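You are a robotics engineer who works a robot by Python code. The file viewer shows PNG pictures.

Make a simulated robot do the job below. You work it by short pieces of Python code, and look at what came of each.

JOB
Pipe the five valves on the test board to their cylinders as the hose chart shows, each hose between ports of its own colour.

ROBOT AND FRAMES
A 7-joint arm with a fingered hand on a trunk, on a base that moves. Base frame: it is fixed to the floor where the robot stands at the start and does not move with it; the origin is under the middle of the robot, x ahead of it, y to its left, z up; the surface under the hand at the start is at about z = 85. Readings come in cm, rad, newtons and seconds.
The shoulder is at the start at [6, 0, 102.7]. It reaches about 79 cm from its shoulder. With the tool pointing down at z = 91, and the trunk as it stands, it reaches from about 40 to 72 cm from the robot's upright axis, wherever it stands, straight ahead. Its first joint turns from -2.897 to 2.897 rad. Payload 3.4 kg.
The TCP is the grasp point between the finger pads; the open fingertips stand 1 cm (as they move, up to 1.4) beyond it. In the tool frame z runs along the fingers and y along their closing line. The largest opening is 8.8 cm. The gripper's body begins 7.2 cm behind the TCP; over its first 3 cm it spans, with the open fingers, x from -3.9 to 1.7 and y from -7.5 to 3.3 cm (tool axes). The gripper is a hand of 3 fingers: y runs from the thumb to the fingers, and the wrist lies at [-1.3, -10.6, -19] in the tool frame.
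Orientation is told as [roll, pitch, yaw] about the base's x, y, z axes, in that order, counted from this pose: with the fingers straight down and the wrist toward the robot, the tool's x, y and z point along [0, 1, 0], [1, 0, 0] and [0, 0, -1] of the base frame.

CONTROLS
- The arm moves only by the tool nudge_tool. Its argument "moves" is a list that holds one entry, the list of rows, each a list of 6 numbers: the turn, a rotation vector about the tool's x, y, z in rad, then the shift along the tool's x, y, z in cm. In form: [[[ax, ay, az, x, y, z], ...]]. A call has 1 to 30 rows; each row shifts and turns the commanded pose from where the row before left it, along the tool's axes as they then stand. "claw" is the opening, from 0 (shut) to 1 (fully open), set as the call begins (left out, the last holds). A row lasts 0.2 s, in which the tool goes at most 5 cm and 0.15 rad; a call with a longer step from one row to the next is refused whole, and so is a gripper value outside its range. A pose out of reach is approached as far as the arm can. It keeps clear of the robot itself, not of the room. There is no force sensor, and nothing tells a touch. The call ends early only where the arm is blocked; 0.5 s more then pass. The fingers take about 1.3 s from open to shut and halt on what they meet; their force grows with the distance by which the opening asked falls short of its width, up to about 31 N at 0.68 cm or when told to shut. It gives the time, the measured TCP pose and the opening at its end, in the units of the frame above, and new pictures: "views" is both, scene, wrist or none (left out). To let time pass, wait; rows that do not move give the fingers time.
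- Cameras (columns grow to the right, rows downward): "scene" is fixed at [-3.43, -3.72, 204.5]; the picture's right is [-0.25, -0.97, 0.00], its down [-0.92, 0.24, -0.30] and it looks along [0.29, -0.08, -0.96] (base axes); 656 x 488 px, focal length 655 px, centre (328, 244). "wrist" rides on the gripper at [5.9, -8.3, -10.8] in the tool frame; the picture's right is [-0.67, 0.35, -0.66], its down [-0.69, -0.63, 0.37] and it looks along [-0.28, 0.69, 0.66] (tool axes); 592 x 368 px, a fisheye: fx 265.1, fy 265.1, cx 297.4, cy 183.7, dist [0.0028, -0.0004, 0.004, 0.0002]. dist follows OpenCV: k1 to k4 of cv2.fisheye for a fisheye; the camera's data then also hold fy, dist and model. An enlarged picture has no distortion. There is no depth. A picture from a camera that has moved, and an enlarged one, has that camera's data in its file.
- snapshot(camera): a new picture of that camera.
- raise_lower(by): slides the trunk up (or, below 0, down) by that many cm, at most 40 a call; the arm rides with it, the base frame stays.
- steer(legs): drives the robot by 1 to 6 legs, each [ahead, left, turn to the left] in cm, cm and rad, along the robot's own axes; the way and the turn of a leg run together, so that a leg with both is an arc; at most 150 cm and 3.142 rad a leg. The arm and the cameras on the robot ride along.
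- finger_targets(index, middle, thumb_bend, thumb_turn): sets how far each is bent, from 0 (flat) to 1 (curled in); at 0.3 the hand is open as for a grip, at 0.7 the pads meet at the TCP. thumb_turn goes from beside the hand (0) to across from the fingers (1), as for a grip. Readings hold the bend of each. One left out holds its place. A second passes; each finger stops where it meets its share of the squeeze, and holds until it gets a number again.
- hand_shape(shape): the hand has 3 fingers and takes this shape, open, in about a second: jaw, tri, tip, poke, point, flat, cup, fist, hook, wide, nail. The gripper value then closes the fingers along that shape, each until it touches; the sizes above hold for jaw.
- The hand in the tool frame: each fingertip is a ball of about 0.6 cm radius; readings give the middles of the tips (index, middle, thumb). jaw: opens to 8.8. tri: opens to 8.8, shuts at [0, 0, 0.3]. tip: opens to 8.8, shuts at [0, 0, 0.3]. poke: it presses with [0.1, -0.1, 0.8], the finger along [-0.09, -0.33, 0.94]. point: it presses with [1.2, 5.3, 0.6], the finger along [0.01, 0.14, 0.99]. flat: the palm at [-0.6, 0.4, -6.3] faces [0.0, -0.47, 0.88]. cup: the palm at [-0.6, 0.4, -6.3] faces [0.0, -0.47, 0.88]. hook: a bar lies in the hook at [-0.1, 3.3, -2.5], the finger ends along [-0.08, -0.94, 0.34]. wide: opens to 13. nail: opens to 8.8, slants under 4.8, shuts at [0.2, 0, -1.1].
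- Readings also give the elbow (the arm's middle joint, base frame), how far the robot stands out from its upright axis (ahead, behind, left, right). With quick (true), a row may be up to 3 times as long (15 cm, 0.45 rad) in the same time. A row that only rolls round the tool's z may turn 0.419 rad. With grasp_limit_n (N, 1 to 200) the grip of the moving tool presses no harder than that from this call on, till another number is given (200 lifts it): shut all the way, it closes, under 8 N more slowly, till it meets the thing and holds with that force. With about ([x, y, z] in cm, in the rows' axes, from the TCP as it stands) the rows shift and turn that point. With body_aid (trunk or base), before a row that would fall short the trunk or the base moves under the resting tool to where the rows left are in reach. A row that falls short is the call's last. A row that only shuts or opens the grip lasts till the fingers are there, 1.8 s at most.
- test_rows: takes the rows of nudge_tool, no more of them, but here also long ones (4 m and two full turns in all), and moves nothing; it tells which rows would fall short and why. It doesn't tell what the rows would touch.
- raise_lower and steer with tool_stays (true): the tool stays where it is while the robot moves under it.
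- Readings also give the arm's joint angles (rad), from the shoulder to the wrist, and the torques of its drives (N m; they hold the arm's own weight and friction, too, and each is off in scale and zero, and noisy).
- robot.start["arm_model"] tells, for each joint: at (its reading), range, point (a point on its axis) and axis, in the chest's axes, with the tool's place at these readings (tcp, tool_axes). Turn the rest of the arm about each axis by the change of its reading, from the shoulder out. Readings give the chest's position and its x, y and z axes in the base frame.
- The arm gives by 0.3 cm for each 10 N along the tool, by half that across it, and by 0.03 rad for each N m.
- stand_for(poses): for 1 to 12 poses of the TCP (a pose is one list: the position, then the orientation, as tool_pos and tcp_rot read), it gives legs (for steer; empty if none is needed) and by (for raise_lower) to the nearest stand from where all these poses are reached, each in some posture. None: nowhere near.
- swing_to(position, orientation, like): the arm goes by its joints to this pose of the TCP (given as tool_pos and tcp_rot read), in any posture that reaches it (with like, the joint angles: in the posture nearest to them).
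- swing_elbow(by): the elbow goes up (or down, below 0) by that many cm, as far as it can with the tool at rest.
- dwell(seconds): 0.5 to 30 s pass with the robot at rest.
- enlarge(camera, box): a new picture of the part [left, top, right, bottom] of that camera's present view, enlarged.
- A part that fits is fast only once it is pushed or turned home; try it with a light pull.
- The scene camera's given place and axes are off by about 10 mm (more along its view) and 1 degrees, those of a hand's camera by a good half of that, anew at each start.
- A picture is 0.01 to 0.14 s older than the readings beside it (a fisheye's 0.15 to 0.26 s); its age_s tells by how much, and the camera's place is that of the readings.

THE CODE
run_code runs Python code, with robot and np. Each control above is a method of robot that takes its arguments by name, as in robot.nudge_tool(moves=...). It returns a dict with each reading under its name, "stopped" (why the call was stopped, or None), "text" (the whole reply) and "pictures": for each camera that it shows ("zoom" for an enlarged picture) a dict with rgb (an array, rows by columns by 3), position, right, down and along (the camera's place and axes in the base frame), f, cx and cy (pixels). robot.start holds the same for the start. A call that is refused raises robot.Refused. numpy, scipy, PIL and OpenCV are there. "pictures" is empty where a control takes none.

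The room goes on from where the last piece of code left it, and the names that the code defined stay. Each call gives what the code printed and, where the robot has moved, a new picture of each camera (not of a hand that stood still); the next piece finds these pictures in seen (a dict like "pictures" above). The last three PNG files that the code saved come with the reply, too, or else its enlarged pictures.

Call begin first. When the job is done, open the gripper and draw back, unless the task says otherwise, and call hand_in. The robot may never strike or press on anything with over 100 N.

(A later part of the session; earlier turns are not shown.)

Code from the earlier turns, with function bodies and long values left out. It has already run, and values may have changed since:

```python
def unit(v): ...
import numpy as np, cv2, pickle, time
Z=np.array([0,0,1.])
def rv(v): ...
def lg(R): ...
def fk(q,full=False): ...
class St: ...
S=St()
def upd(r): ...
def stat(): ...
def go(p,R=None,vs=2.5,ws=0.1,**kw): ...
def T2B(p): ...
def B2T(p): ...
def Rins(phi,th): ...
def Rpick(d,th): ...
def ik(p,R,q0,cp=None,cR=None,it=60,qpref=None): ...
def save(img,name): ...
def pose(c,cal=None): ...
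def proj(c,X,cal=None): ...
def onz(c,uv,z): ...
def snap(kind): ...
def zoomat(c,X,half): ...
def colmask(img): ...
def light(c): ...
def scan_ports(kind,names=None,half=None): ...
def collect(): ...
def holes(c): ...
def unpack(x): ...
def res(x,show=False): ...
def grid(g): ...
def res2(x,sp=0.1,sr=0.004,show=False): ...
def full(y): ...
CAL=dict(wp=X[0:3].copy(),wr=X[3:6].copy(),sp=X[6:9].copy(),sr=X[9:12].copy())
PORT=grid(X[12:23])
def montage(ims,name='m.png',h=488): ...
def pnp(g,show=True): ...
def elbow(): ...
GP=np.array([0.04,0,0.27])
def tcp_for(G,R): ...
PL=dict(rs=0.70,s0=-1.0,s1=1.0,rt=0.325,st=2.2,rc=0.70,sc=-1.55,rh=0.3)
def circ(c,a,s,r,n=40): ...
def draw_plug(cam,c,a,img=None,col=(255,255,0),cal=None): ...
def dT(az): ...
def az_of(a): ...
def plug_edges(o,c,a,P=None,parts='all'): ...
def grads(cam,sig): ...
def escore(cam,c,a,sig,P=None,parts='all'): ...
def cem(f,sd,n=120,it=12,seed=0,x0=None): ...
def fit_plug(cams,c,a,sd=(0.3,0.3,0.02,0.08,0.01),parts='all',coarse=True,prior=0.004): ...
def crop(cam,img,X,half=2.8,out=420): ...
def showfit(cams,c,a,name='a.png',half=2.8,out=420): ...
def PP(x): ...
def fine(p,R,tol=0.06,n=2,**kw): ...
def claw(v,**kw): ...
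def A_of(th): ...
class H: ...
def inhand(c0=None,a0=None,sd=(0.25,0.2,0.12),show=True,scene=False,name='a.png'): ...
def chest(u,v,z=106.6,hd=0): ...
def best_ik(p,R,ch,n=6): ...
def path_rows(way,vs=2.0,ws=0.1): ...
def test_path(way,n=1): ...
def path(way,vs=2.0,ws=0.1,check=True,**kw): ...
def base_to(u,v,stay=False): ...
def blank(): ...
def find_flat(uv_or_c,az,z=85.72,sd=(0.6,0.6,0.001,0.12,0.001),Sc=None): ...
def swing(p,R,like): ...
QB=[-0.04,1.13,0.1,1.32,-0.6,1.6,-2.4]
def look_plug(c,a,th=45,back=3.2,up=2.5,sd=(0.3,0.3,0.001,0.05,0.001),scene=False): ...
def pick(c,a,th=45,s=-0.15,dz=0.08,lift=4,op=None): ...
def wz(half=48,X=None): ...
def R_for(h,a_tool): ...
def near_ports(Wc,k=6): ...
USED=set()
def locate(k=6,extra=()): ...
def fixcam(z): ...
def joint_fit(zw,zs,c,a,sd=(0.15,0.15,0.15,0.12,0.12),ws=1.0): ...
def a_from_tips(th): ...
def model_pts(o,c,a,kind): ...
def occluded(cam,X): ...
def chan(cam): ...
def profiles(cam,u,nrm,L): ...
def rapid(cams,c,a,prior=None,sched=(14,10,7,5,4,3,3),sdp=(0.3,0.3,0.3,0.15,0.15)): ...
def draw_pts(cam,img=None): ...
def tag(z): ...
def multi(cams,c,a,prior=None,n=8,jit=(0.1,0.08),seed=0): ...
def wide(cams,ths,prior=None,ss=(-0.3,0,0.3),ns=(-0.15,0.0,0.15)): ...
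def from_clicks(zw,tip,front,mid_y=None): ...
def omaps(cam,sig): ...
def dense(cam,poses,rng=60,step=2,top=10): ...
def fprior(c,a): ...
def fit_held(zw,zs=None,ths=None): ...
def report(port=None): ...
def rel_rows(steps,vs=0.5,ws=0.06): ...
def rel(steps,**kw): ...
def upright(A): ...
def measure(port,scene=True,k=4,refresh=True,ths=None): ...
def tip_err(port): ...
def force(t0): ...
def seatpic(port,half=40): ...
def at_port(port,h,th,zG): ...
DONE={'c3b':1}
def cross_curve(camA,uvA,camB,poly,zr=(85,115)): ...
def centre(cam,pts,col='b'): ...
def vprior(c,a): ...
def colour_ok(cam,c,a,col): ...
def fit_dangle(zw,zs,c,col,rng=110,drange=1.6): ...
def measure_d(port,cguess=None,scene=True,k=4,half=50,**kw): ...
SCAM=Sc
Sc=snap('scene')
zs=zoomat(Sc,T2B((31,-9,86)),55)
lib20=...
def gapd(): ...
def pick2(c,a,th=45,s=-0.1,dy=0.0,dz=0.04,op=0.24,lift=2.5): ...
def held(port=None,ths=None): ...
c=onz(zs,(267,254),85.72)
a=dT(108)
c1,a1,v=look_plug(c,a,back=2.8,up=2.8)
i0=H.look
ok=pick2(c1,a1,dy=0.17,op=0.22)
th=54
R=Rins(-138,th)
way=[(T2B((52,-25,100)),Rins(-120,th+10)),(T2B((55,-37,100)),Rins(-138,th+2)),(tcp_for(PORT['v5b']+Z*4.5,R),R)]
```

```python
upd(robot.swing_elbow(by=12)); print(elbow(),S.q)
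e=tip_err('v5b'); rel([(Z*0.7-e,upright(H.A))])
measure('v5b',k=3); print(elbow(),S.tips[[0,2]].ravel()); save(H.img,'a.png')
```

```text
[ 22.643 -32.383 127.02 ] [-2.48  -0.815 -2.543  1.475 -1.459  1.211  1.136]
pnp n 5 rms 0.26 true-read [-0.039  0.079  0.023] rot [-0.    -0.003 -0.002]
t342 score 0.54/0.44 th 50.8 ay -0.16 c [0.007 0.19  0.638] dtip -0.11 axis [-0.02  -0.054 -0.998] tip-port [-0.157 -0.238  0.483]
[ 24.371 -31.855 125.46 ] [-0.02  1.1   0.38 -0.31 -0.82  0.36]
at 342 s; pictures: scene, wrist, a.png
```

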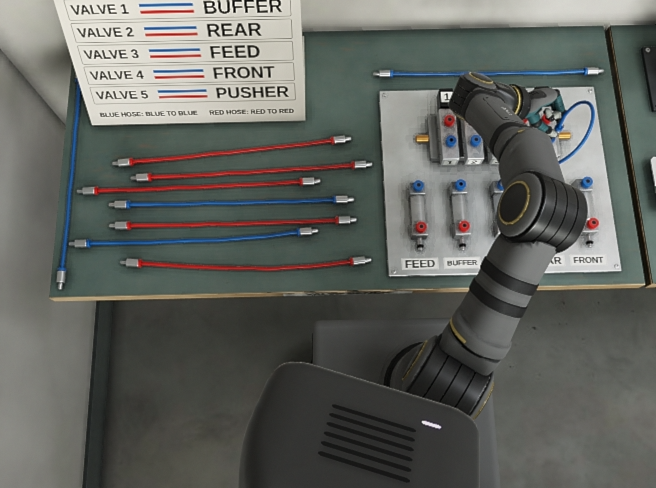

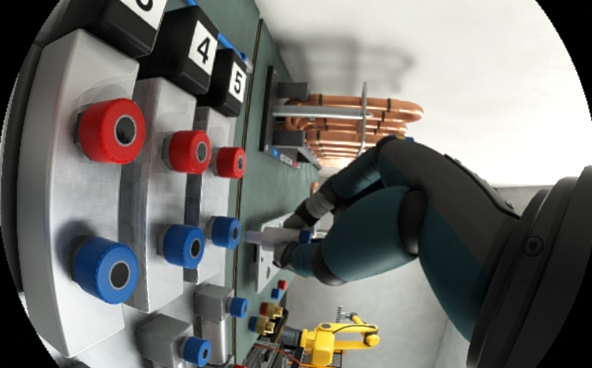

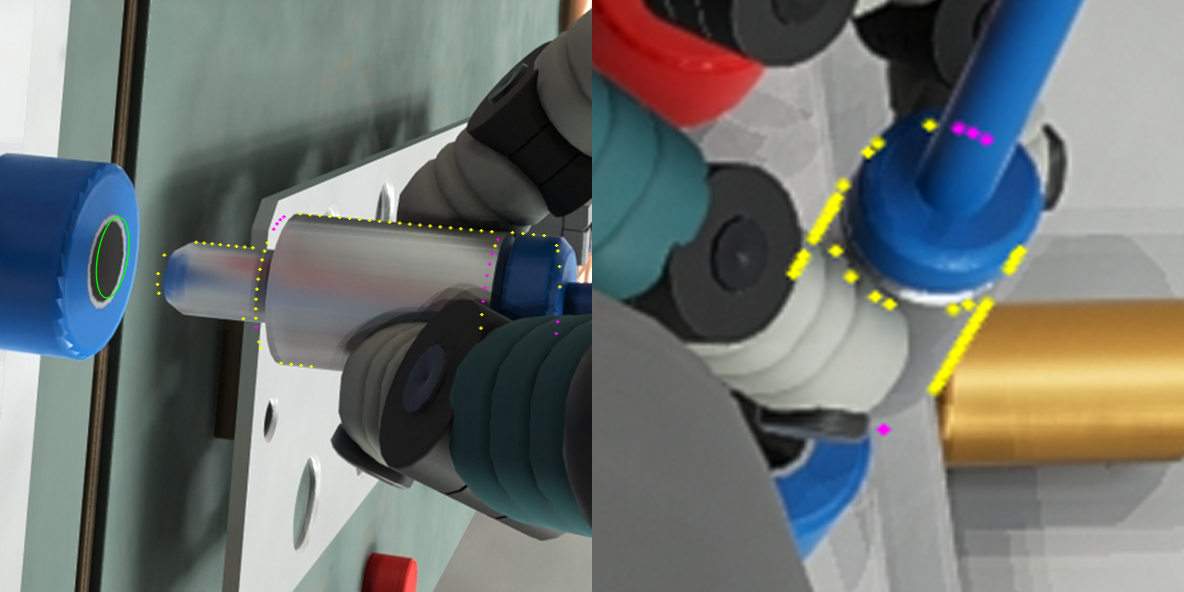

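```python
lib21=r'''
PL.update(rs=0.718,s0=-1.10,s1=1.048,rt=0.345,st=2.255,rc=0.728,sc=-1.66)
H.col='b'
def chroma(cam):
    key='cr'+H.col
    if key not in cam:
        f=cv2.GaussianBlur(cam['rgb'].astype(np.float32),(0,0),0.8); r,g,b=f[...,0],f[...,1],f[...,2]
        x=(b-r)/(b+r+25) if H.col=='b' else (r-np.maximum(g,b))/(r+g+25)
        cam[key]=np.clip(x/0.42,0,1).astype(np.float32)
    return cam[key]
def cprof(cam,u,nrm,L,sg):
    s=np.arange(-L-1,L+1.01,1.0); P=u[:,None,:]+nrm[:,None,:]*s[None,:,None]-0.5
    v=cv2.remap(chroma(cam),P[...,0].astype(np.float32),P[...,1].astype(np.float32),cv2.INTER_LINEAR,borderMode=cv2.BORDER_REPLICATE)
    return np.clip((v[:,2:]-v[:,:-2])/2*sg[:,None]-0.03,0,None)*3
def rapid(cams,c,a,prior=None,sched=(14,10,7,5,4,3,3),sdp=(0.3,0.3,0.3,0.15,0.15)):
    a=unit(a); e1=unit(np.cross(a,[0.3,0.5,0.8] if abs(a[2])>0.95 else Z)); e2=np.cross(a,e1); c0,a0=np.array(c),a; x=np.zeros(5); sdp=np.array(sdp)
    def P(x): return c0+x[0]*a0+x[1]*e1+x[2]*e2, unit(a0+x[3]*e1+x[4]*e2)
    for L in sched:
        Js=[];rs=[];ws=[];q=[];tot=0; cc,aa=P(x)
        for cam in cams:
            o,_=pose(cam); H.front=(o-cc)@aa>PL['s1']; X,T,Wt,ID=model_pts(o,cc,aa,cam['kind']); u=proj(cam,X); t=proj(cam,X+0.02*T)-u; t/=np.linalg.norm(t,axis=1)[:,None]+1e-9; nr=np.c_[-t[:,1],t[:,0]]
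            hh,ww=cam['rgb'].shape[:2]; ok=~occluded(cam,X)&(u[:,0]>3)&(u[:,1]>3)&(u[:,0]<ww-3)&(u[:,1]<hh-3); sc_=cam['kind']=='scene'
            if 'sunk' in cam: ok&=X[:,2]>cam['sunk']
            Lc=L if not sc_ else max(2,int(round(L*0.7))); g,s=profiles(cam,u,nr,Lc); k=np.isin(ID,(2,4,6))
            sg=np.sign(((proj(cam,cc+aa*(PL['s0']+PL['sc'])/2)-u)*nr).sum(1)); ua=proj(cam,cc-aa)-proj(cam,cc); sg=np.where(ID==4,np.sign(nr@ua),np.where(ID==6,-np.sign(nr@ua),sg))
            if sc_: sg=np.where(ID==6,np.sign(((proj(cam,cc+aa*PL['sc'])-u)*nr).sum(1)),sg); Wt=Wt*np.where(k,1.6,0.6)
            g[k]=cprof(cam,u[k],nr[k],Lc,sg[k])
            pk=np.zeros_like(g); pk[:,1:-1]=np.where((g[:,1:-1]>=g[:,:-2])&(g[:,1:-1]>=g[:,2:]),g[:,1:-1],0)
            sc=np.tanh(pk/0.25)*np.exp(-0.5*(s/(0.6*Lc))**2); j=np.clip(sc.argmax(1),1,len(s)-2); i=np.arange(len(j)); gm,g0,gp=g[i,j-1],g[i,j],g[i,j+1]
            d=s[j]+np.clip(0.5*(gm-gp)/(gm-2*g0+gp-1e-9),-0.5,0.5); st=np.tanh(pk[i,j]/0.25)*ok
            J=np.zeros((len(X),5))
            for m in range(5):
                dx=np.zeros(5); dx[m]=1e-3; X2=model_pts(o,*P(x+dx),cam['kind'])[0]
                J[:,m]=((proj(cam,X2)-u)*nr).sum(1)/1e-3 if len(X2)==len(X) else 0
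            H.front=None
            Js.append(J); rs.append(d); ws.append(Wt*st); q.append(np.full(len(d),max(0.35*Lc,1.2 if not sc_ else 0.8))); tot+=(Wt*ok).sum()
            cam['dbg']=(u,nr,d,st+1e-3*ok,ID)
        J=np.vstack(Js); r=np.concatenate(rs); w=np.concatenate(ws); q=np.concatenate(q); dx=np.zeros(5)
        Jp=np.diag(1/sdp); rp=-x/sdp
        if prior is not None:
            r0=prior(*P(x)); Jq=np.array([(prior(*P(x+1e-3*np.eye(5)[k]))-r0)/1e-3 for k in range(5)]).T; Jp=np.vstack([Jp,Jq]); rp=np.r_[rp,-r0]
        for it in range(5):
            e=(r-J@dx)/q; W=w/(1+e**2)**2/q**2/4
            Hh=J.T@(J*W[:,None])+Jp.T@Jp; dx=np.linalg.solve(Hh,J.T@(W*r)+Jp.T@rp)
        x=x+dx
    sc=float((w/(1+e**2)).sum()/max(tot,20))
    if prior is not None: sc-=0.004*float((prior(*P(x))**2).sum())
    return P(x)+(sc,)
def polish(cams,c,a,prior,los,n=14,seed=0):
    rs=np.random.RandomState(seed); best=rapid(cams,c,a,prior,sched=(4,3,3))
    for k in range(n):
        c,a,_=best; lp=unit(los-a*(a@los)); t=rs.randn()*0.06; piv=rs.uniform(-1.5,1.5)
        o=rapid(cams,c+los*rs.randn()*0.1+a*rs.randn()*0.05-lp*t*piv,unit(a+lp*t),prior,sched=(6,4,3))
        if o[2]>best[2]: best=o
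    return best
def fit_held(zw,zs=None,ths=None):
    mid=(S.tips[0]+S.tips[2])/2; th0=np.degrees(np.arctan2(H.a[2],H.a[0])); ths=np.arange(th0-27,th0+28,2) if ths is None else ths
    poses=[(H.p+H.R@(mid+[-0.1,0.03,0]),H.R@unit(A_of(th)+[0,-0.08,0])) for th in ths]
    out=[rapid([zw],c,a,fprior,sched=(7,5,4,3,3)) for v,c,a in dense(zw,poses)]; out.sort(key=lambda b:-b[2]); c,a,vw=out[0]; v2=0
    o,_=pose(zw); los=unit(c-o); c,a,vw=polish([zw],c,a,fprior,los,n=24); lp=unit(los-a*(a@los)); cw,aw=c,a
    if zs is not None:
        out=[rapid([zw,zs],c+los*d,unit(a+lp*t),fprior,sched=(6,4,3,3)) for d in (-0.2,-0.1,0,0.1,0.2) for t in (-0.05,0,0.05)]
        out.sort(key=lambda b:-b[2]); c,a,v2=polish([zw,zs],out[0][0],out[0][1],fprior,los); rapid([zw,zs],c,a,fprior,sched=(3,))
    else: rapid([zw],c,a,fprior,sched=(3,))
    H.C,H.A=c,a; H.c=H.R.T@(c-H.p); H.a=H.R.T@a; H.v=vw; H.v2=v2; H.dtip=(c+a*PL['st']-cw-aw*PL['st'])@los
    H.img=np.hstack([crop(zw,draw_pts(zw),c+0.9*a,2.6,420)]+([crop(zs,draw_pts(zs),c,2.4,420)] if zs is not None else []))
    return c,a
def measure(port,scene=True,k=3,ths=None,sunk=False,loc=True):
    H.col=port[-1]
    if loc: locate(k=k,extra=[] if sunk else [port])
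    Wc=snap('wrist'); z=zoomat(Wc,S.p+S.R@(H.c+1.1*H.a),46); zw=tag(fixcam(z))
    for col,mu,ax in holes(zw):
        du=mu-proj(zw,PORT[port])
        if np.linalg.norm(du)<15 and not sunk:
            if np.linalg.norm(du)>2: print('hole moved',du)
            zw['cx']+=du[0]; zw['cy']+=du[1]
    zs=tag(zoomat(SCAM,H.p+H.R@H.c,55)) if scene else None
    if sunk: zw['sunk']=PORT[port][2]+0.05
    H.zw,H.zs=zw,zs; fit_held(zw,zs,ths); report(port)
    im=draw_pts(zw); cv2.polylines(im,[np.round((proj(zw,circ(PORT[port],Z,0,0.39))-0.5)*16).astype(np.int32)],True,(0,255,0),1,cv2.LINE_AA,4)
    H.img=np.hstack([im[90:500]]+([crop(zs,draw_pts(zs),H.C,2.0,410)] if zs is not None else []))
'''
exec(lib21); open('lib21.py','w').write(lib21)
t0=time.time(); measure('v5b'); print(time.time()-t0); save(H.img,'a.png')
```

```text
pnp n 5 rms 0.24 true-read [-0.002  0.04   0.066] rot [-0.001 -0.004 -0.003]
t342 score 0.78/0.59 th 49.5 ay -0.18 c [-0.036  0.151  0.548] dtip 0.04 axis [-0.017 -0.026 -1.   ] tip-port [-0.112 -0.193  0.606]
12.936512231826782
at 342 s; pictures: a.png
```

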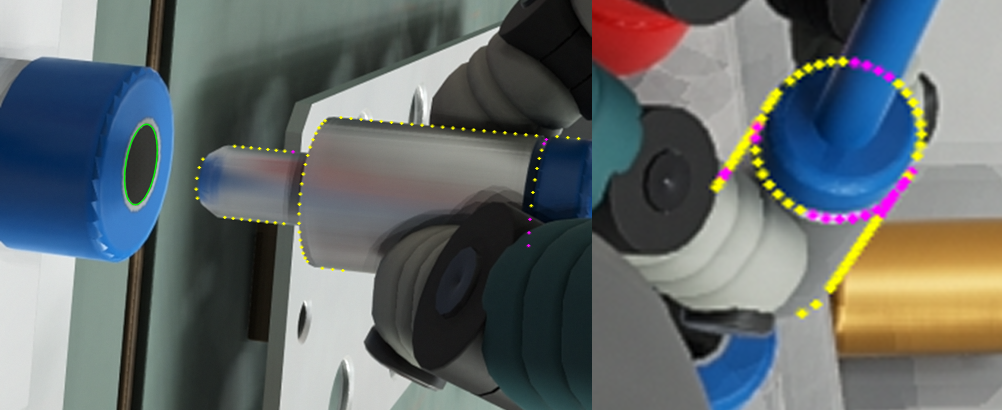

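```python
lib22=r'''
def torq(): return np.array(S.r['joint torques'])
def enter(port,depth=0.3):
    e=tip_err(port); H.t0=torq()
    rel([(-e+Z*min(0.25,e[2]),upright(H.A),0.3),(-Z*(min(0.25,e[2])+depth),np.zeros(3),0.15)])
    F=force(H.t0); print('entered, force',F); return F
def push(total,step=0.3,fmax=12):
    p0=S.p.copy(); done=0
    while done<total-1e-6:
        dz=min(step,total-done); rel([(-Z*dz,np.zeros(3),0.15)]); done+=dz; F=force(H.t0); print('  cmd %.2f moved %.2f Fz %.1f'%(done,p0[2]-S.p[2],F[2]),'thumb x %.2f'%S.tips[2][0])
        if -F[2]>fmax: break
    return done
'''
exec(lib22); open('lib22.py','w').write(lib22)
F=enter('v5b'); i1=seatpic('v5b')['rgb']
if F[2]>-5: dn=push(1.5,0.375,fmax=13)
i2=seatpic('v5b')['rgb']; montage([i1,i2],'a.png',420)
```

```text
entered, force [-0.794  1.189 -0.589]
  cmd 0.38 moved 0.31 Fz -2.4 thumb x -0.49
  cmd 0.75 moved 0.51 Fz -5.0 thumb x -0.64
  cmd 1.12 moved 0.60 Fz -9.2 thumb x -0.64
  cmd 1.50 moved 0.88 Fz -13.2 thumb x -0.61
at 348 s; pictures: scene, wrist, a.png
```

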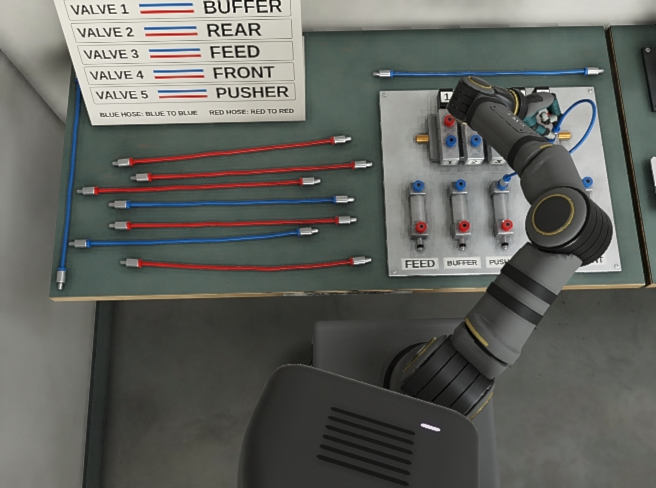

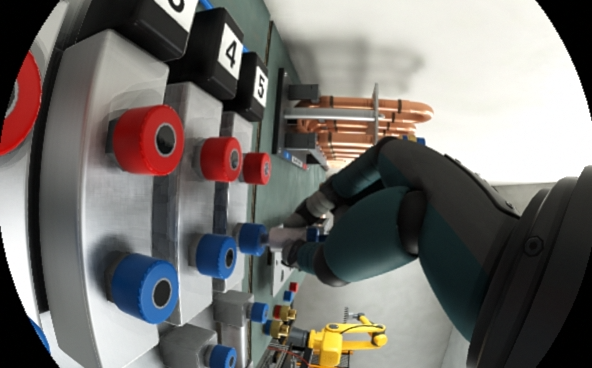

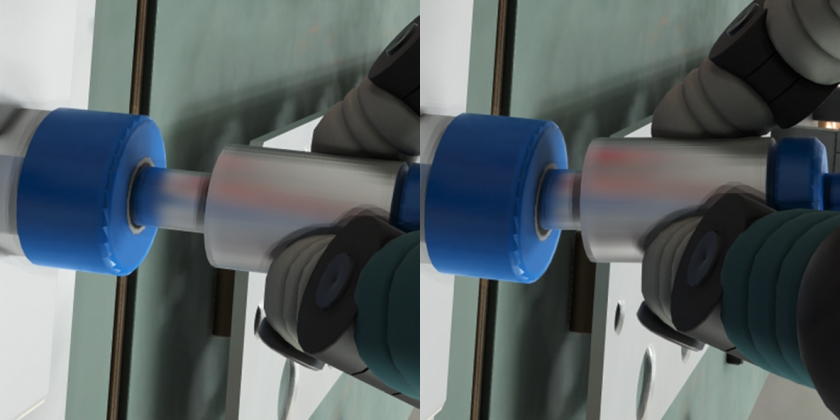

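```python
lib23=r'''
def seat(port,h,th=55,depth=0.67,back=0.7,op=0.28):
    if back: rel([(Z*back,np.zeros(3),0.25)])
    off=H.p-S.p if not back else H.off
    claw(op); top=-depth+PL['st']-PL['sc']; R=Rins(h,th); p=tcp_for(PORT[port]+Z*(top+0.9),R)-off
    G=S.p+S.R@GP; Rm=S.R@rv(lg(S.R.T@R)*0.3)
    path([(tcp_for(PORT[port]+Z*(top+0.9),Rm)-off,Rm),(p,R)],vs=0.7,ws=0.06); fine(p,R,tol=0.12,n=1)
    claw(0.0); H.t0=torq(); p0=S.p.copy(); H.p,H.R=S.p+off,S.R; log=[]; cmd=0
    for k in range(9):
        dz=0.5 if k==0 else 0.25; rel([(-Z*dz,np.zeros(3),0.17)]); cmd+=dz; F=force(H.t0); mv=p0[2]-S.p[2]; log.append('%.2f/%.0f'%(mv,-F[2]))
        if (mv>0.85 and -F[2]>15) or -F[2]>30 or mv>1.45: break
    print('seat: gap %.2f'%gapd(),' '.join(log),'tips',S.tips[[0,2]].ravel())
    rel([(Z*(cmd-mv+0.25),np.zeros(3),0.3)]); claw(op)
    H.seat=seatpic(port,42)['rgb']
def mark_off(): H.off=H.p-S.p
'''
exec(lib23); open('lib23.py','w').write(lib23)
H.off=T2B([0,0.04,0.04])
seat('v5b',-138); save(H.seat,'a.png')
```

```text
seat: gap 1.26 0.28/5 0.27/6 0.65/8 0.71/9 1.02/8 1.07/10 1.09/13 1.14/18 tips [ 0.09  0.68  0.4  -0.05 -0.57  0.36]
at 362 s; pictures: scene, wrist, a.png
```

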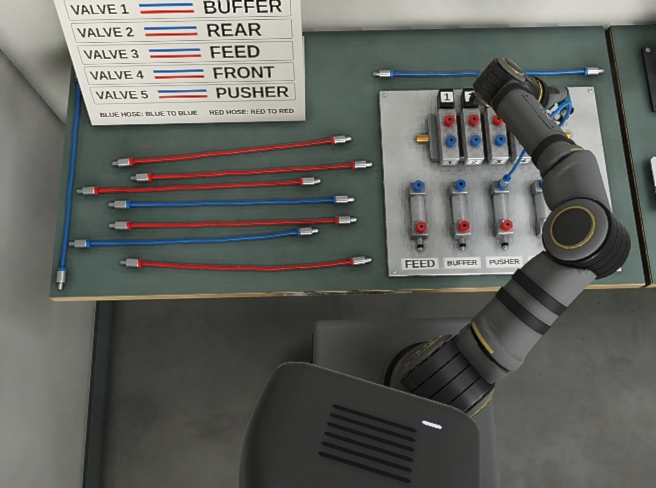

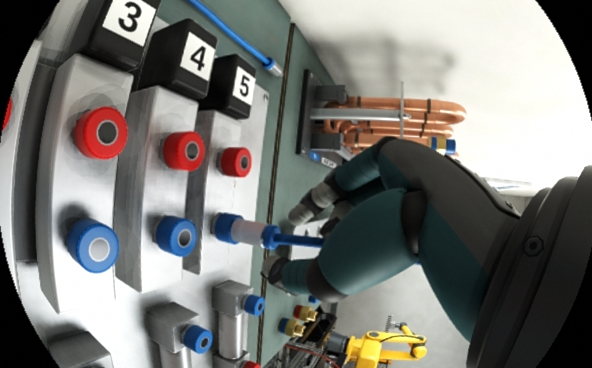

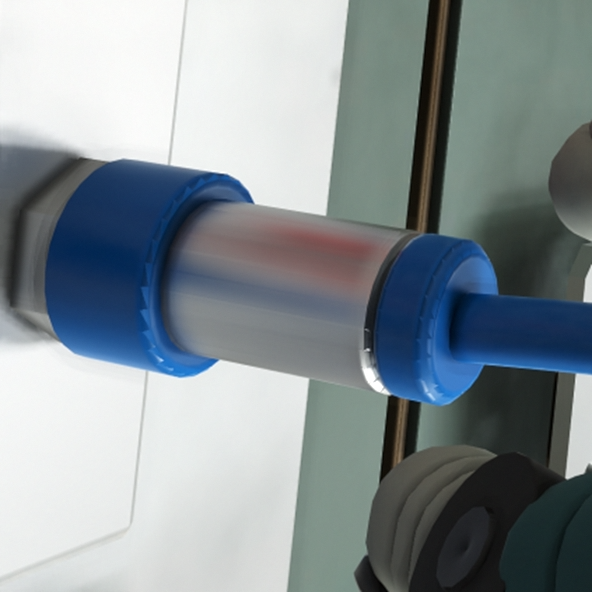

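```python
lib24=r'''
def tug(port,h,th=50,pull=0.75):
    R=Rins(h,th); path([(tcp_for(PORT[port]+Z*1.25,R)-H.off,R)],vs=0.7,ws=0.06)
    claw(0); H.t0=torq(); H.p,H.R=S.p+H.off,S.R; p0=S.p.copy()
    rel([(Z*pull,np.zeros(3),0.17)]); F=force(H.t0); print('tug: rose %.2f Fz %.1f'%(S.p[2]-p0[2],F[2]))
    rel([(-Z*pull,np.zeros(3),0.25)]); claw(0.28)
def retreat(h,d=4,up=1.5):
    go(S.p-dT(h)*d+Z*up,S.R,vs=0.8)
'''
exec(lib24); open('lib24.py','w').write(lib24)
tug('v5b',-138); go(S.p+Z*2.4,S.R,vs=0.8); i1=seatpic('v5b',42)['rgb']
retreat(-138); USED.add('v5b')
path([(T2B((60,-30,108)),Rins(-130,60)),(T2B((55,-10,112)),Rins(-100,90))],vs=2); print(elbow())
save(cv2.resize(i1,(400,400)),'a.png')
```

```text
tug: rose 0.47 Fz 9.1
[ 22.969 -31.507 127.67 ]
at 376 s; pictures: scene, wrist, a.png
```

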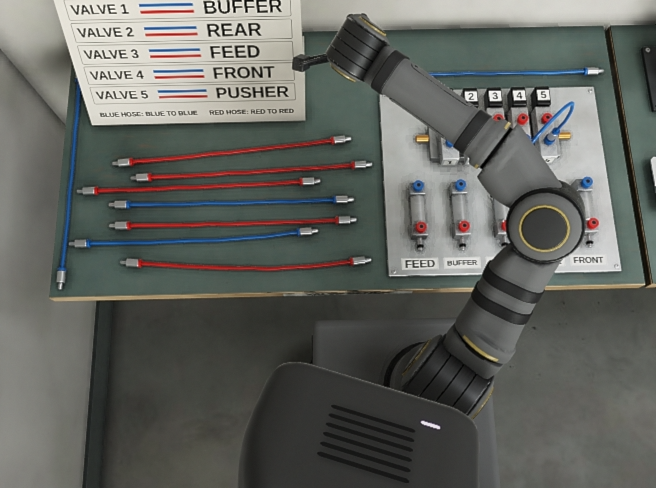

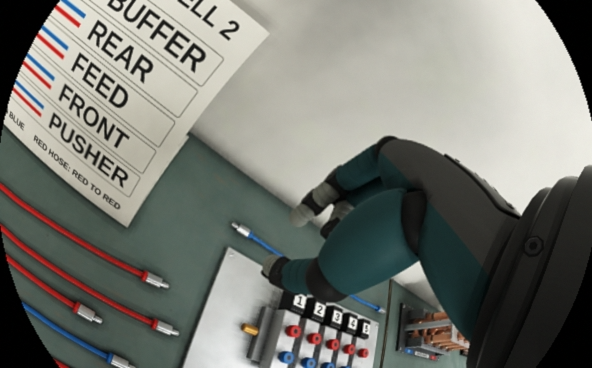

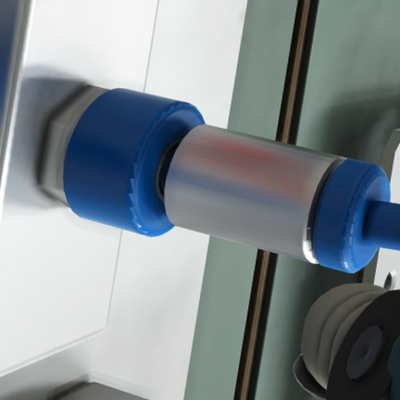

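```python
port='v5b'; h=-138; R=Rins(h,55)
lib25=r'''
def depth_of(port,half=42):
    """depth of a standing plug, from the wrist camera"""
    H.col=port[-1]; Wc=snap('wrist'); z=fixcam(zoomat(Wc,PORT[port]+Z*1.2,half)); z['sunk']=PORT[port][2]+0.03
    out=[rapid([z],PORT[port]+Z*(PL['st']-d),-Z,lambda c,a:np.r_[a[:2]/0.03,(c-PORT[port])[:2]/0.05],sched=(6,4,3,3)) for d in (0.6,0.75,0.9,1.05,1.2)]
    c,a,v=max(out,key=lambda b:b[2]); rapid([z],c,a,None,sched=(3,)); H.seat=z['rgb']; H.zd=z
    return PORT[port][2]-(c+a*PL['st'])[2],v
'''
exec(lib25); open('lib25.py','w').write(lib25)
pS=tcp_for(PORT[port]+Z*3.9,R)-H.off
swing(T2B((58,-22,110)),Rins(-130,60),[-0.1,0.8,-0.4,1.4,-0.8,1.0,0.8])
path([(pS-dT(h)*4+Z*2,R),(pS,R)],vs=1.5); locate(k=3); mark_off(); print('depth',depth_of(port))
pS=tcp_for(PORT[port]+Z*3.85,R)-H.off; fine(pS,R,tol=0.08)
claw(0.0); H.t0=torq(); p0=S.p.copy(); H.p,H.R=S.p+H.off,S.R; cmd=0
for k in range(14):
    rel([(-Z*0.2,np.zeros(3),0.17)]); cmd+=0.2; F=force(H.t0); mv=p0[2]-S.p[2]; print('%.1f %.2f %.0f'%(cmd,mv,-F[2]),end=' | ')
    if -F[2]>32 or mv>1.3: break
print(S.tips[[0,2]].ravel()); i0=seatpic(port,42)['rgb']
rel([(Z*(cmd-mv+0.25),np.zeros(3),0.3)]); claw(0.28); locate(k=3); print('depth',depth_of(port))
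montage([i0,H.seat],'a.png',420)
```

```text
swing q [-0.384  0.785 -0.276  0.923 -0.621  1.4    0.805] elbow [ 24.55  -14.392 127.49 ]
pnp n 2 rms 0.01 true-read [0.225 0.235 0.194] rot [-0.001 -0.002 -0.   ]
depth (np.float64(0.9205434116645108), 0.6610286534326009)
0.2 0.11 2 | 0.4 0.16 3 | 0.6 0.26 7 | 0.8 0.37 8 | 1.0 0.51 8 | 1.2 0.66 10 | 1.4 0.73 11 | 1.6 0.83 16 | 1.8 0.86 18 | 2.0 0.95 21 | 2.2 0.99 23 | 2.4 1.03 28 | 2.6 1.05 29 | 2.8 1.07 33 | [ 0.15  0.47  0.39 -0.1  -0.68  0.25]
pnp n 2 rms 0.01 true-read [ 0.001  0.062 -0.065] rot [ 0.001 -0.    -0.002]
depth (np.float64(1.2067862873520596), 0.7478021786308322)
at 401 s; pictures: scene, wrist, a.png
```

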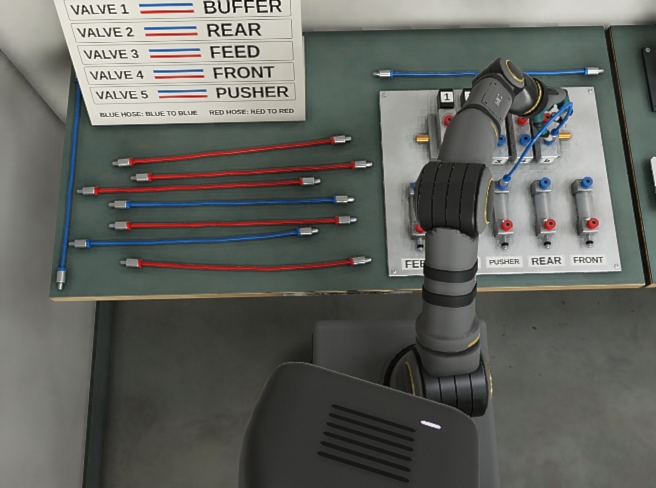

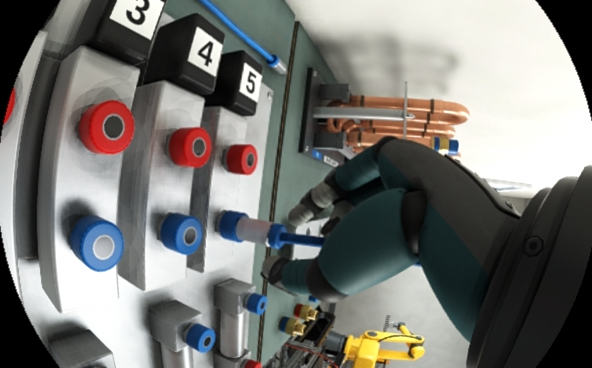

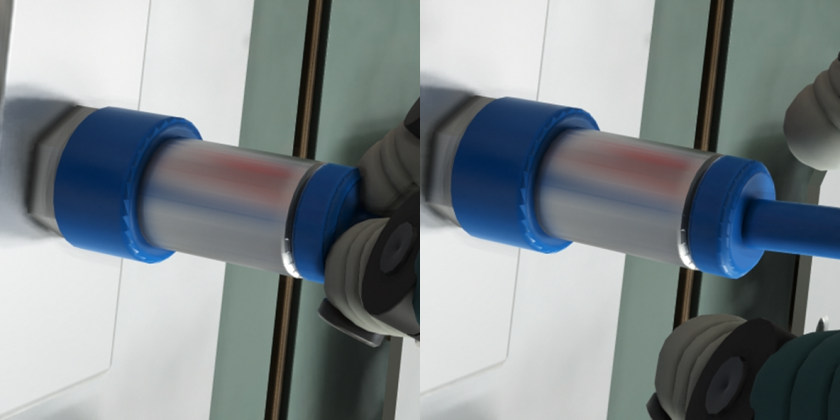

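```python
R=Rins(h,50); path([(tcp_for(PORT[port]+Z*1.3,R)-H.off*0,R)],vs=0.7,ws=0.06); H.t0=torq()
claw(0); print(force(H.t0),gapd()); H.p,H.R=S.p.copy(),S.R; p0=S.p.copy(); cmd=0; ims=[]
for k in range(5):
    dz=0.25 if k==0 else 0.15
    rel([(Z*dz,np.zeros(3),0.17)]); cmd+=dz; F=force(H.t0); z=seatpic(port,30); ims.append(z['rgb']); print('cmd %.2f rose %.2f'%(cmd,S.p[2]-p0[2]),F)
claw(0.28); montage(ims,'a.png',340)
```

```text
[-1.173  0.347 -0.584] 2.1546925534748573
cmd 0.25 rose 0.04 [-1.76  -2.28   5.076]
cmd 0.40 rose 0.20 [-1.775 -3.226  8.301]
cmd 0.55 rose 0.26 [ 0.453 -2.87  10.685]
cmd 0.70 rose 0.40 [-1.16  -2.091 11.805]
cmd 0.85 rose 0.56 [-0.49  -2.247 11.059]
at 408 s; pictures: scene, wrist, a.png
```

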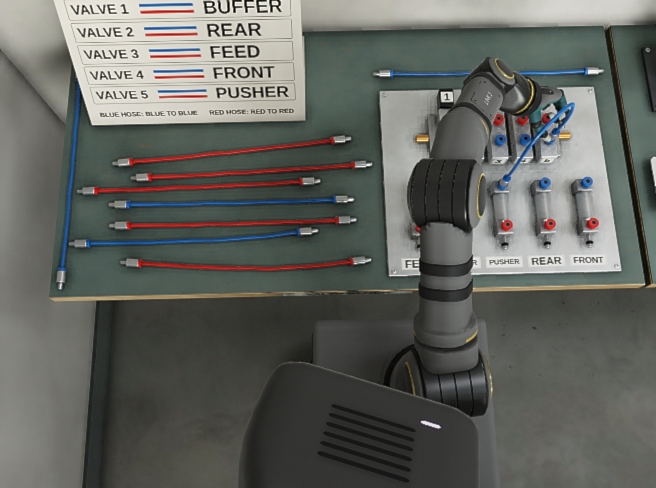

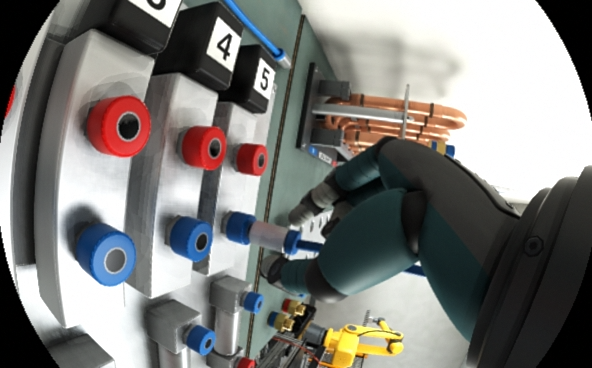

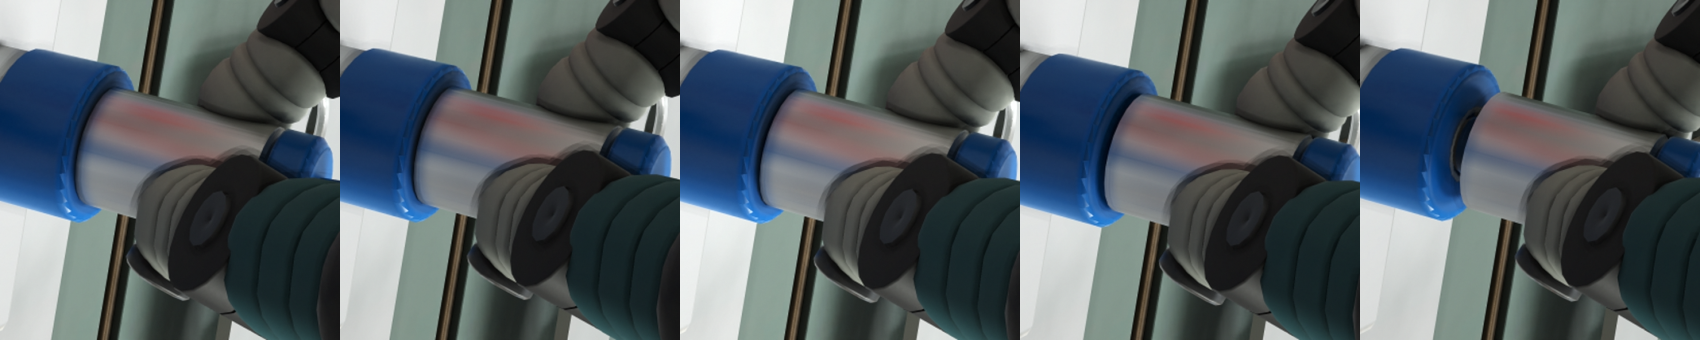

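```python
lib26=r'''
def seat(port,h,th=55,depth=0.67,back=0.7,op=0.28,verify=True):
    if back: rel([(Z*back,np.zeros(3),0.25)])
    off=H.off; claw(op); top=-depth+PL['st']-PL['sc']; R=Rins(h,th); p=tcp_for(PORT[port]+Z*(top+0.8),R)-off
    Rm=S.R@rv(lg(S.R.T@R)*0.3)
    path([(tcp_for(PORT[port]+Z*(top+0.8),Rm)-off,Rm),(p,R)],vs=0.7,ws=0.06); fine(p,R,tol=0.13,n=1)
    claw(0.0); H.t0=torq(); p0=S.p.copy(); H.p,H.R=S.p+off,S.R; log=[]; cmd=0; need=1.2-depth+0.2
    for k in range(9):
        dz=0.7 if k==0 else 0.3; rel([(-Z*dz,np.zeros(3),0.17)]); cmd+=dz; F=force(H.t0); mv=p0[2]-S.p[2]; log.append('%.2f/%.0f'%(mv,-F[2]))
        if (mv>need and -F[2]>17) or -F[2]>28 or mv>need+0.75: break
    print('seat: gap %.2f'%gapd(),' '.join(log))
    rel([(Z*(cmd-mv+0.3),np.zeros(3),0.3)]); claw(op); USED.add(port)
    if verify:
        locate(k=3); d,v=depth_of(port); print('DEPTH %s %.2f (score %.2f)'%(port,d,v)); DONE[port]=d
'''
exec(lib26); open('lib26.py','w').write(lib26)
H.off=np.zeros(3); seat('v5b',h,depth=0.92,back=0); i1=H.seat
retreat(h); path([(T2B((60,-30,108)),Rins(-130,60)),(T2B((57,-14,112)),Rins(-100,90))],vs=2); print(elbow())
save(cv2.resize(i1,(400,400)),'a.png')
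```

```text
seat: gap 3.47 0.52/4 0.74/7 0.83/7 1.24/8
pnp n 2 rms 0.02 true-read [ 0.138  0.009 -0.033] rot [-0.    -0.     0.006]
DEPTH v5b 0.78 (score 0.09)
go err [ 0.029  0.545 -0.64 ] 0.0065471334303928265
[ 15.763 -19.148 135.17 ]
at 425 s; pictures: scene, wrist, a.png
```

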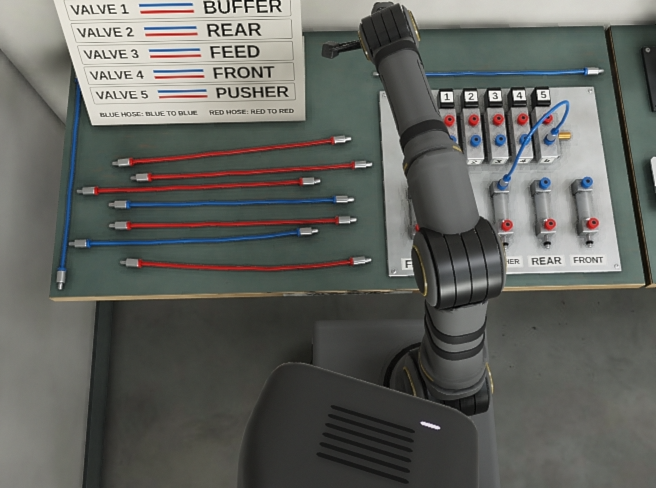

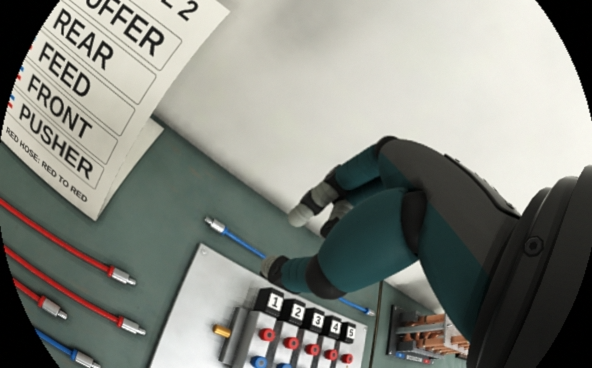

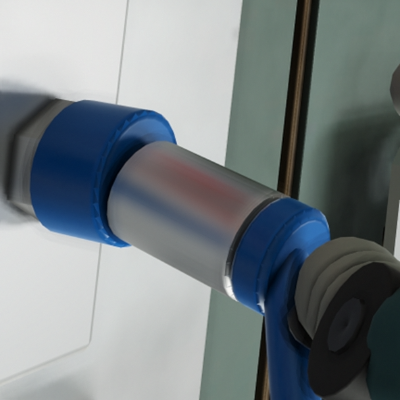

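```python
print(S.tips,S.w,S.r['bend'])
R=Rins(h,48); pS=tcp_for(PORT[port]+Z*3.9,R)
path([(T2B((60,-30,106)),Rins(-130,55)),(pS-dT(h)*3.5+Z*1.5,R)],vs=2)
locate(k=3); mark_off(); print('depth',depth_of(port)); zs=zoomat(SCAM,PORT[port]+Z*5,55)
montage([H.seat,zs['rgb']],'a.png',480)
```

```text
[[ 0.12  1.77  0.28]
 [-0.81 -0.24 -3.9 ]
 [-0.03 -1.95  0.34]] 2.56 [0.59, 0.93, 0.59, 1.0]
pnp n 4 rms 0.05 true-read [ 0.157  0.23  -0.04 ] rot [ 0.001 -0.003 -0.001]
depth (np.float64(1.0623779011797865), 0.751558965271457)
at 429 s; pictures: scene, wrist, a.png
```

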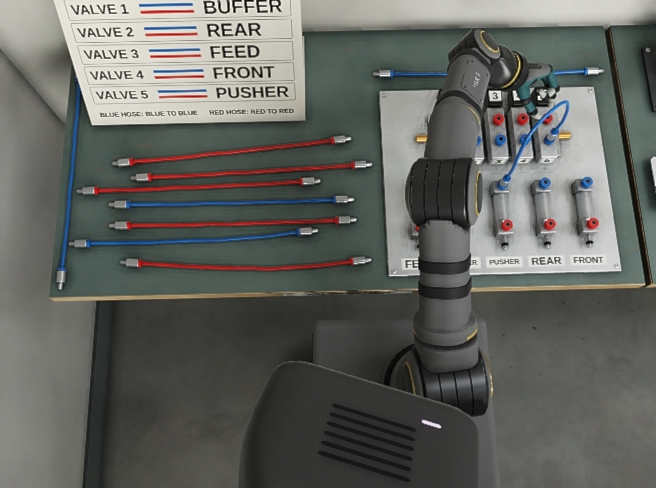

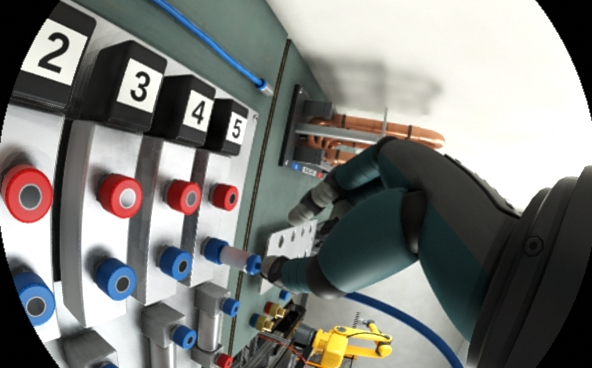

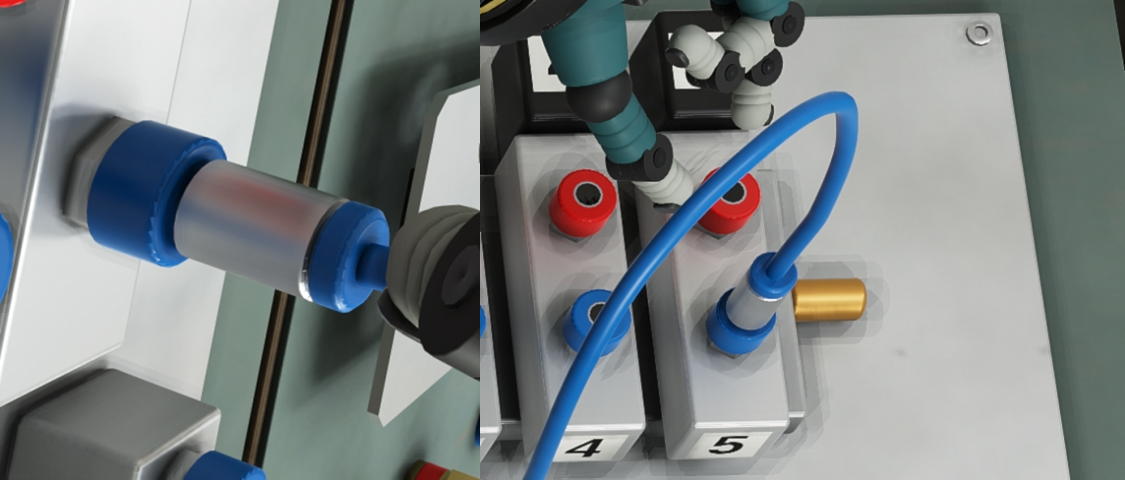

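```python
lib27=r'''
def seat(port,h,th=49,depth=0.67,back=0.7,op=0.28,verify=True):
    if back: rel([(Z*back,np.zeros(3),0.25)])
    off=H.off
    if abs(S.w/8.8-op)>0.05: claw(op)
    top=-depth+PL['st']-PL['sc']; R=Rins(h,th); p=tcp_for(PORT[port]+Z*(top+0.85),R)-off
    path([(p,R)],vs=0.7,ws=0.05)
    locate(k=2); off=H.p-S.p; H.off=off; d=PORT[port]+Z*(top+0.85)-(H.p+H.R@GP)
    if np.linalg.norm(d)>0.1: rel([(d,np.zeros(3),0.3)])
    claw(0.0); mid=(S.tips[0]+S.tips[2])/2
    if gapd()>1.75 or abs(mid[1])>0.35:
        print('NOT CLOSED',S.tips,S.r['bend']); H.seat=wz(60)['rgb']; return False
    H.t0=torq(); p0=S.p.copy(); log=[]; cmd=0; need=1.2-depth+0.22
    for k in range(9):
        dz=0.7 if k==0 else 0.3; rel([(-Z*dz,np.zeros(3),0.17)]); cmd+=dz; F=force(H.t0); mv=p0[2]-S.p[2]; log.append('%.2f/%.0f'%(mv,-F[2]))
        if (mv>need and -F[2]>17) or -F[2]>26 or mv>need+0.75: break
    print('seat: gap %.2f'%gapd(),' '.join(log))
    rel([(Z*(cmd-mv+0.2),np.zeros(3),0.3)]); claw(op); USED.add(port)
    if verify:
        locate(k=3); d,v=depth_of(port); print('DEPTH %s %.2f (score %.2f)'%(port,d,v)); DONE[port]=d
        return d>1.13 and v>0.4
    return True
'''
exec(lib27); open('lib27.py','w').write(lib27)
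path([(tcp_for(PORT[port]+Z*3.8,R)-H.off-dT(h)*2,R)],vs=1)
ok=seat('v5b',h,depth=1.06,back=0); save(cv2.resize(H.seat,(420,420)),'a.png')
```

```text
few ports ['v3r']
pnp n 1 rms 0.00 true-read [ 0.084  0.147 -0.086] rot [ 0.001 -0.     0.   ]
seat: gap 1.20 0.32/8 0.47/10 0.52/12 0.73/17
pnp n 2 rms 0.00 true-read [0.006 0.006 0.04 ] rot [-0.    -0.    -0.001]
DEPTH v5b 1.20 (score 0.75)
at 440 s; pictures: scene, wrist, a.png
```

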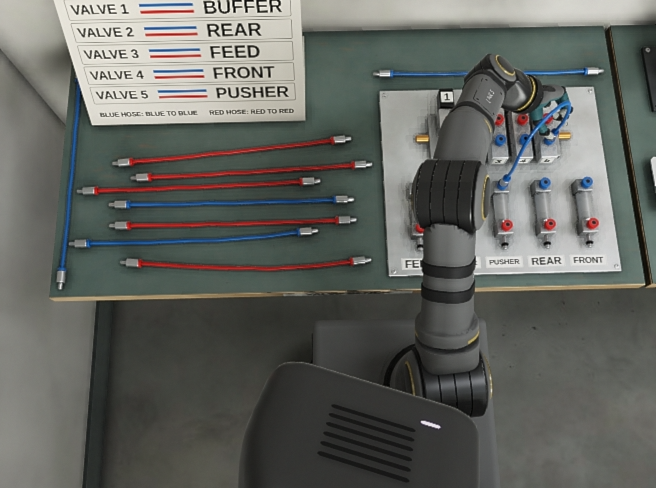

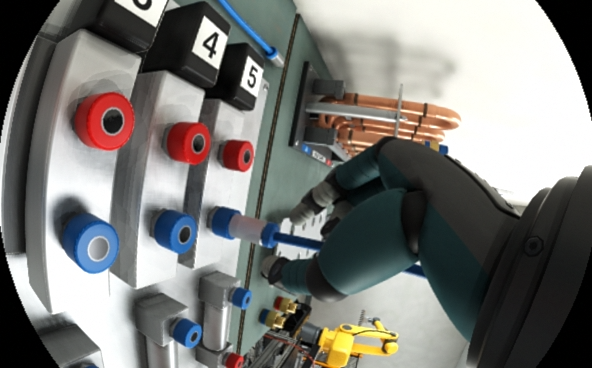

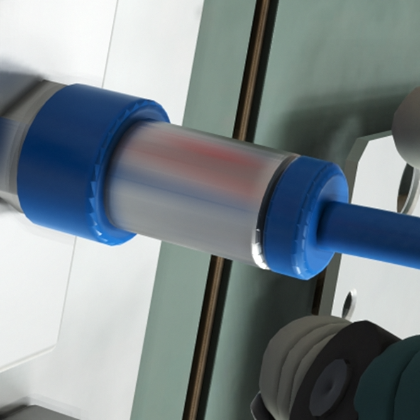

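```python
retreat(h); path([(T2B((60,-30,108)),Rins(-130,60)),(T2B((48,-10,112)),Rins(-100,80))],vs=2.5)
base_to(-7,-4)
c,a,zs,v=find_flat((41.2,-8.5),-90,sd=(.4,.4,.001,.06,.001))
R=Rpick(a,45); swing(tcp_for(c+Z*14-3*a,R),R,QB); claw(0.25)
c1,a1,v=look_plug(c,a); save(H.look,'a.png'); stat()
```

```text
plug [41.122 -8.253 85.72 ] az -89.8 score 0.80
swing q [-0.325  1.051 -0.145  0.922 -0.374  2.016 -2.691] elbow [ 22.291   2.904 121.32 ]
wrist fit [41.039 -8.11  85.72 ] az -89.9 el -0.0 score 0.66 shift [-0.143 -0.083 -0.    -0.003 -0.   ]
t 455.3 p [ 39.22 -13.2   88.34] rpy [0.786, -0.002, 2.937] w 2.31 q [-0.323  1.325 -0.147  0.815 -0.312  1.868 -2.608] chest [ -7.45  -2.65 111.37] base [-7.39, -2.72, -0.219]
at 455 s; pictures: scene, wrist, a.png
```

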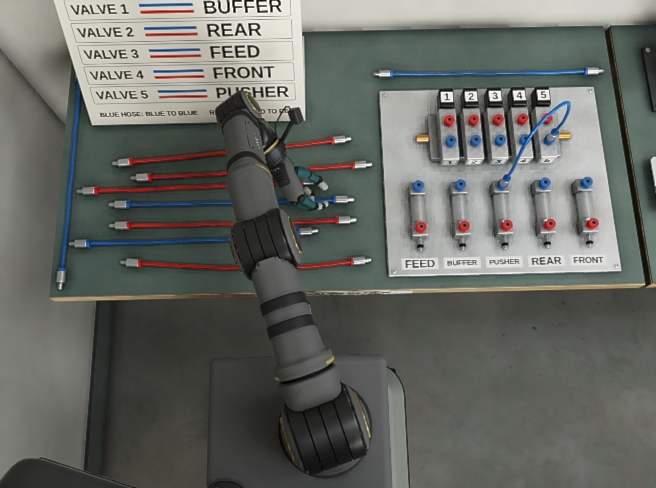

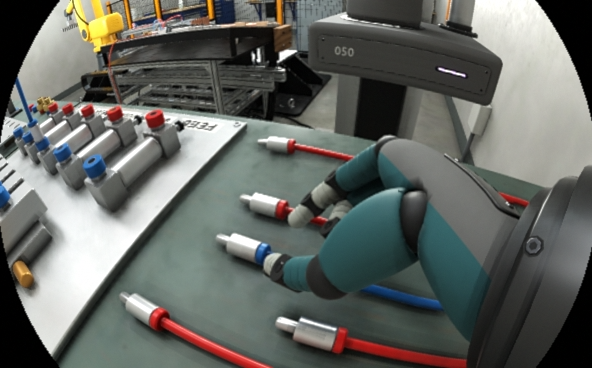

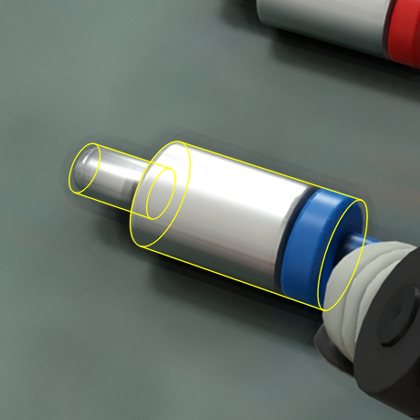

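```python
H.col='b'
ok=pick2(c1,a1,op=0.25)
if ok:
    path([(T2B((41,-12,95)),Rpick(unit(dT(-90)+Z*0.2),45))],vs=1.5)
    base_to(-3,-20); held(); i0=H.img; print(S.q)
    R=Rins(-143,46)
    print(test_path([(T2B((49,-29,101)),R),(tcp_for(PORT['v4b']+Z*3.5,R),R)]))
    save(i0,'a.png')
```

```text
pick err [0.061 0.019 0.077] tip gaps 2.40 2.26 1.95 mid [0.065 0.045 0.39 ]
t464 score 0.74/0.00 th 40.3 ay -0.01 c [0.165 0.074 0.361] dtip 0.00 axis [ 0.006 -0.961  0.278]
[-0.297  1.173 -0.244  0.995 -0.457  1.869 -2.623]
TEST: would fall short: row 3, 4, 5, 6, 7, 8, 9, 10, 11, 12, 13 (row 3: joint 6, 7 at its end (1 is at the shoulder); short by 0.5 cm and 0.122 rad; another posture of the arm reaches the last pose; with body_aid the robot looks for a place from which the rows are in reach)
fingertips at the last pose, as now bent (base frame): [[40.7, -53.0, 95.4], [42.9, -50.5, 99.7], [39.9, -51.0, 95.5]]
False
at 464 s; pictures: scene, wrist, a.png
```

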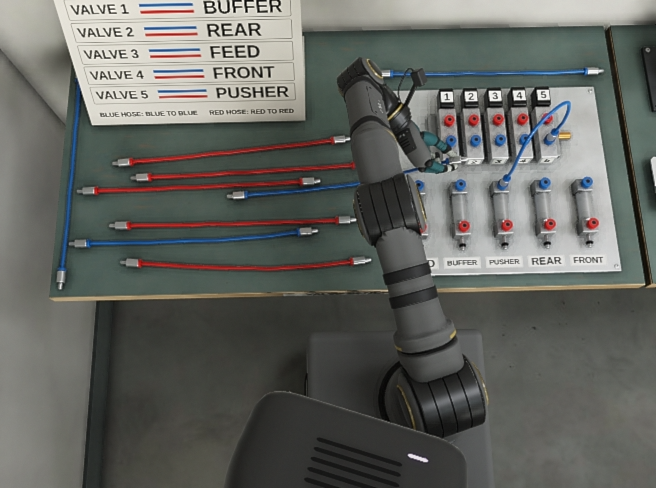

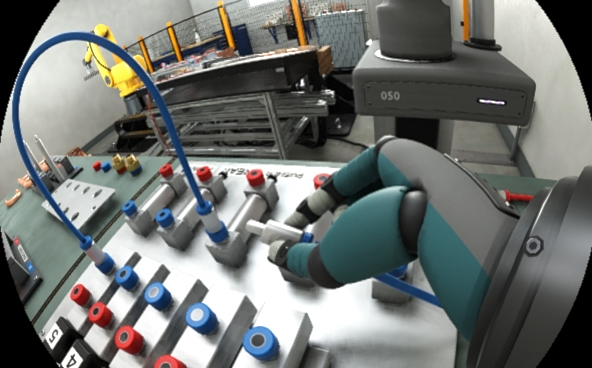

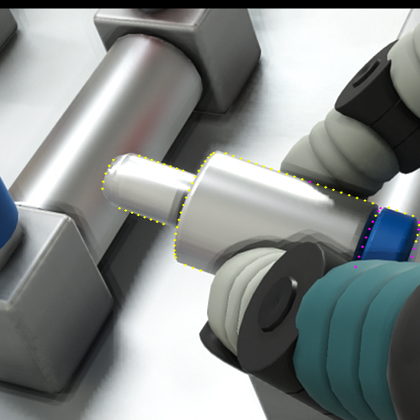

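```python
lib28=r'''
QV=[-0.1,0.8,-0.4,1.4,-0.8,1.0,0.8]
def jway(p1,R1,like,n=5,show=True):
    """waypoints: straight in position, orientation as the joints would turn"""
    q1,e,an,P=ik(p1,R1,like,qpref=np.array(like)); out=[]
    for t in np.linspace(0,1,n+1)[1:]:
        R=S.cR@fk(S.q+(q1-S.q)*t)[1] if t<1 else R1; out.append((S.p+(p1-S.p)*t,R))
        if show: print('  plug axis',B2T(R@H.a),'hinge',B2T(R[:,1]),'cam',B2T(R@[5.9,-8.3,-10.8]))
    print('q1',q1,e); return out
'''
exec(lib28); open('lib28.py','w').write(lib28)
R=Rins(-143,43)
way=jway(T2B((49,-28,102)),R,QV); print(test_path(way))
```

```text
plug axis [-0.464 -0.727  0.506] hinge [-0.806  0.123 -0.579] cam [ 3.534  8.928 11.32 ]
  plug axis [-0.881 -0.384  0.278] hinge [-0.296  0.011 -0.955] cam [ 0.259 11.991  8.746]
  plug axis [-0.96  -0.091 -0.265] hinge [ 0.288 -0.256 -0.923] cam [-0.208 13.953  5.059]
  plug axis [-0.604  0.056 -0.795] hinge [ 0.647 -0.558 -0.52 ] cam [ 1.816 14.489  2.661]
  plug axis [ 0.033  0.036 -0.999] hinge [ 0.602 -0.799  0.   ] cam [ 4.527 13.804  3.051]
q1 [-0.381  0.848 -0.345  1.213 -0.706  1.443  0.96 ] 0.0027111781033490995
True
at 464 s; pictures: scene, wrist
```

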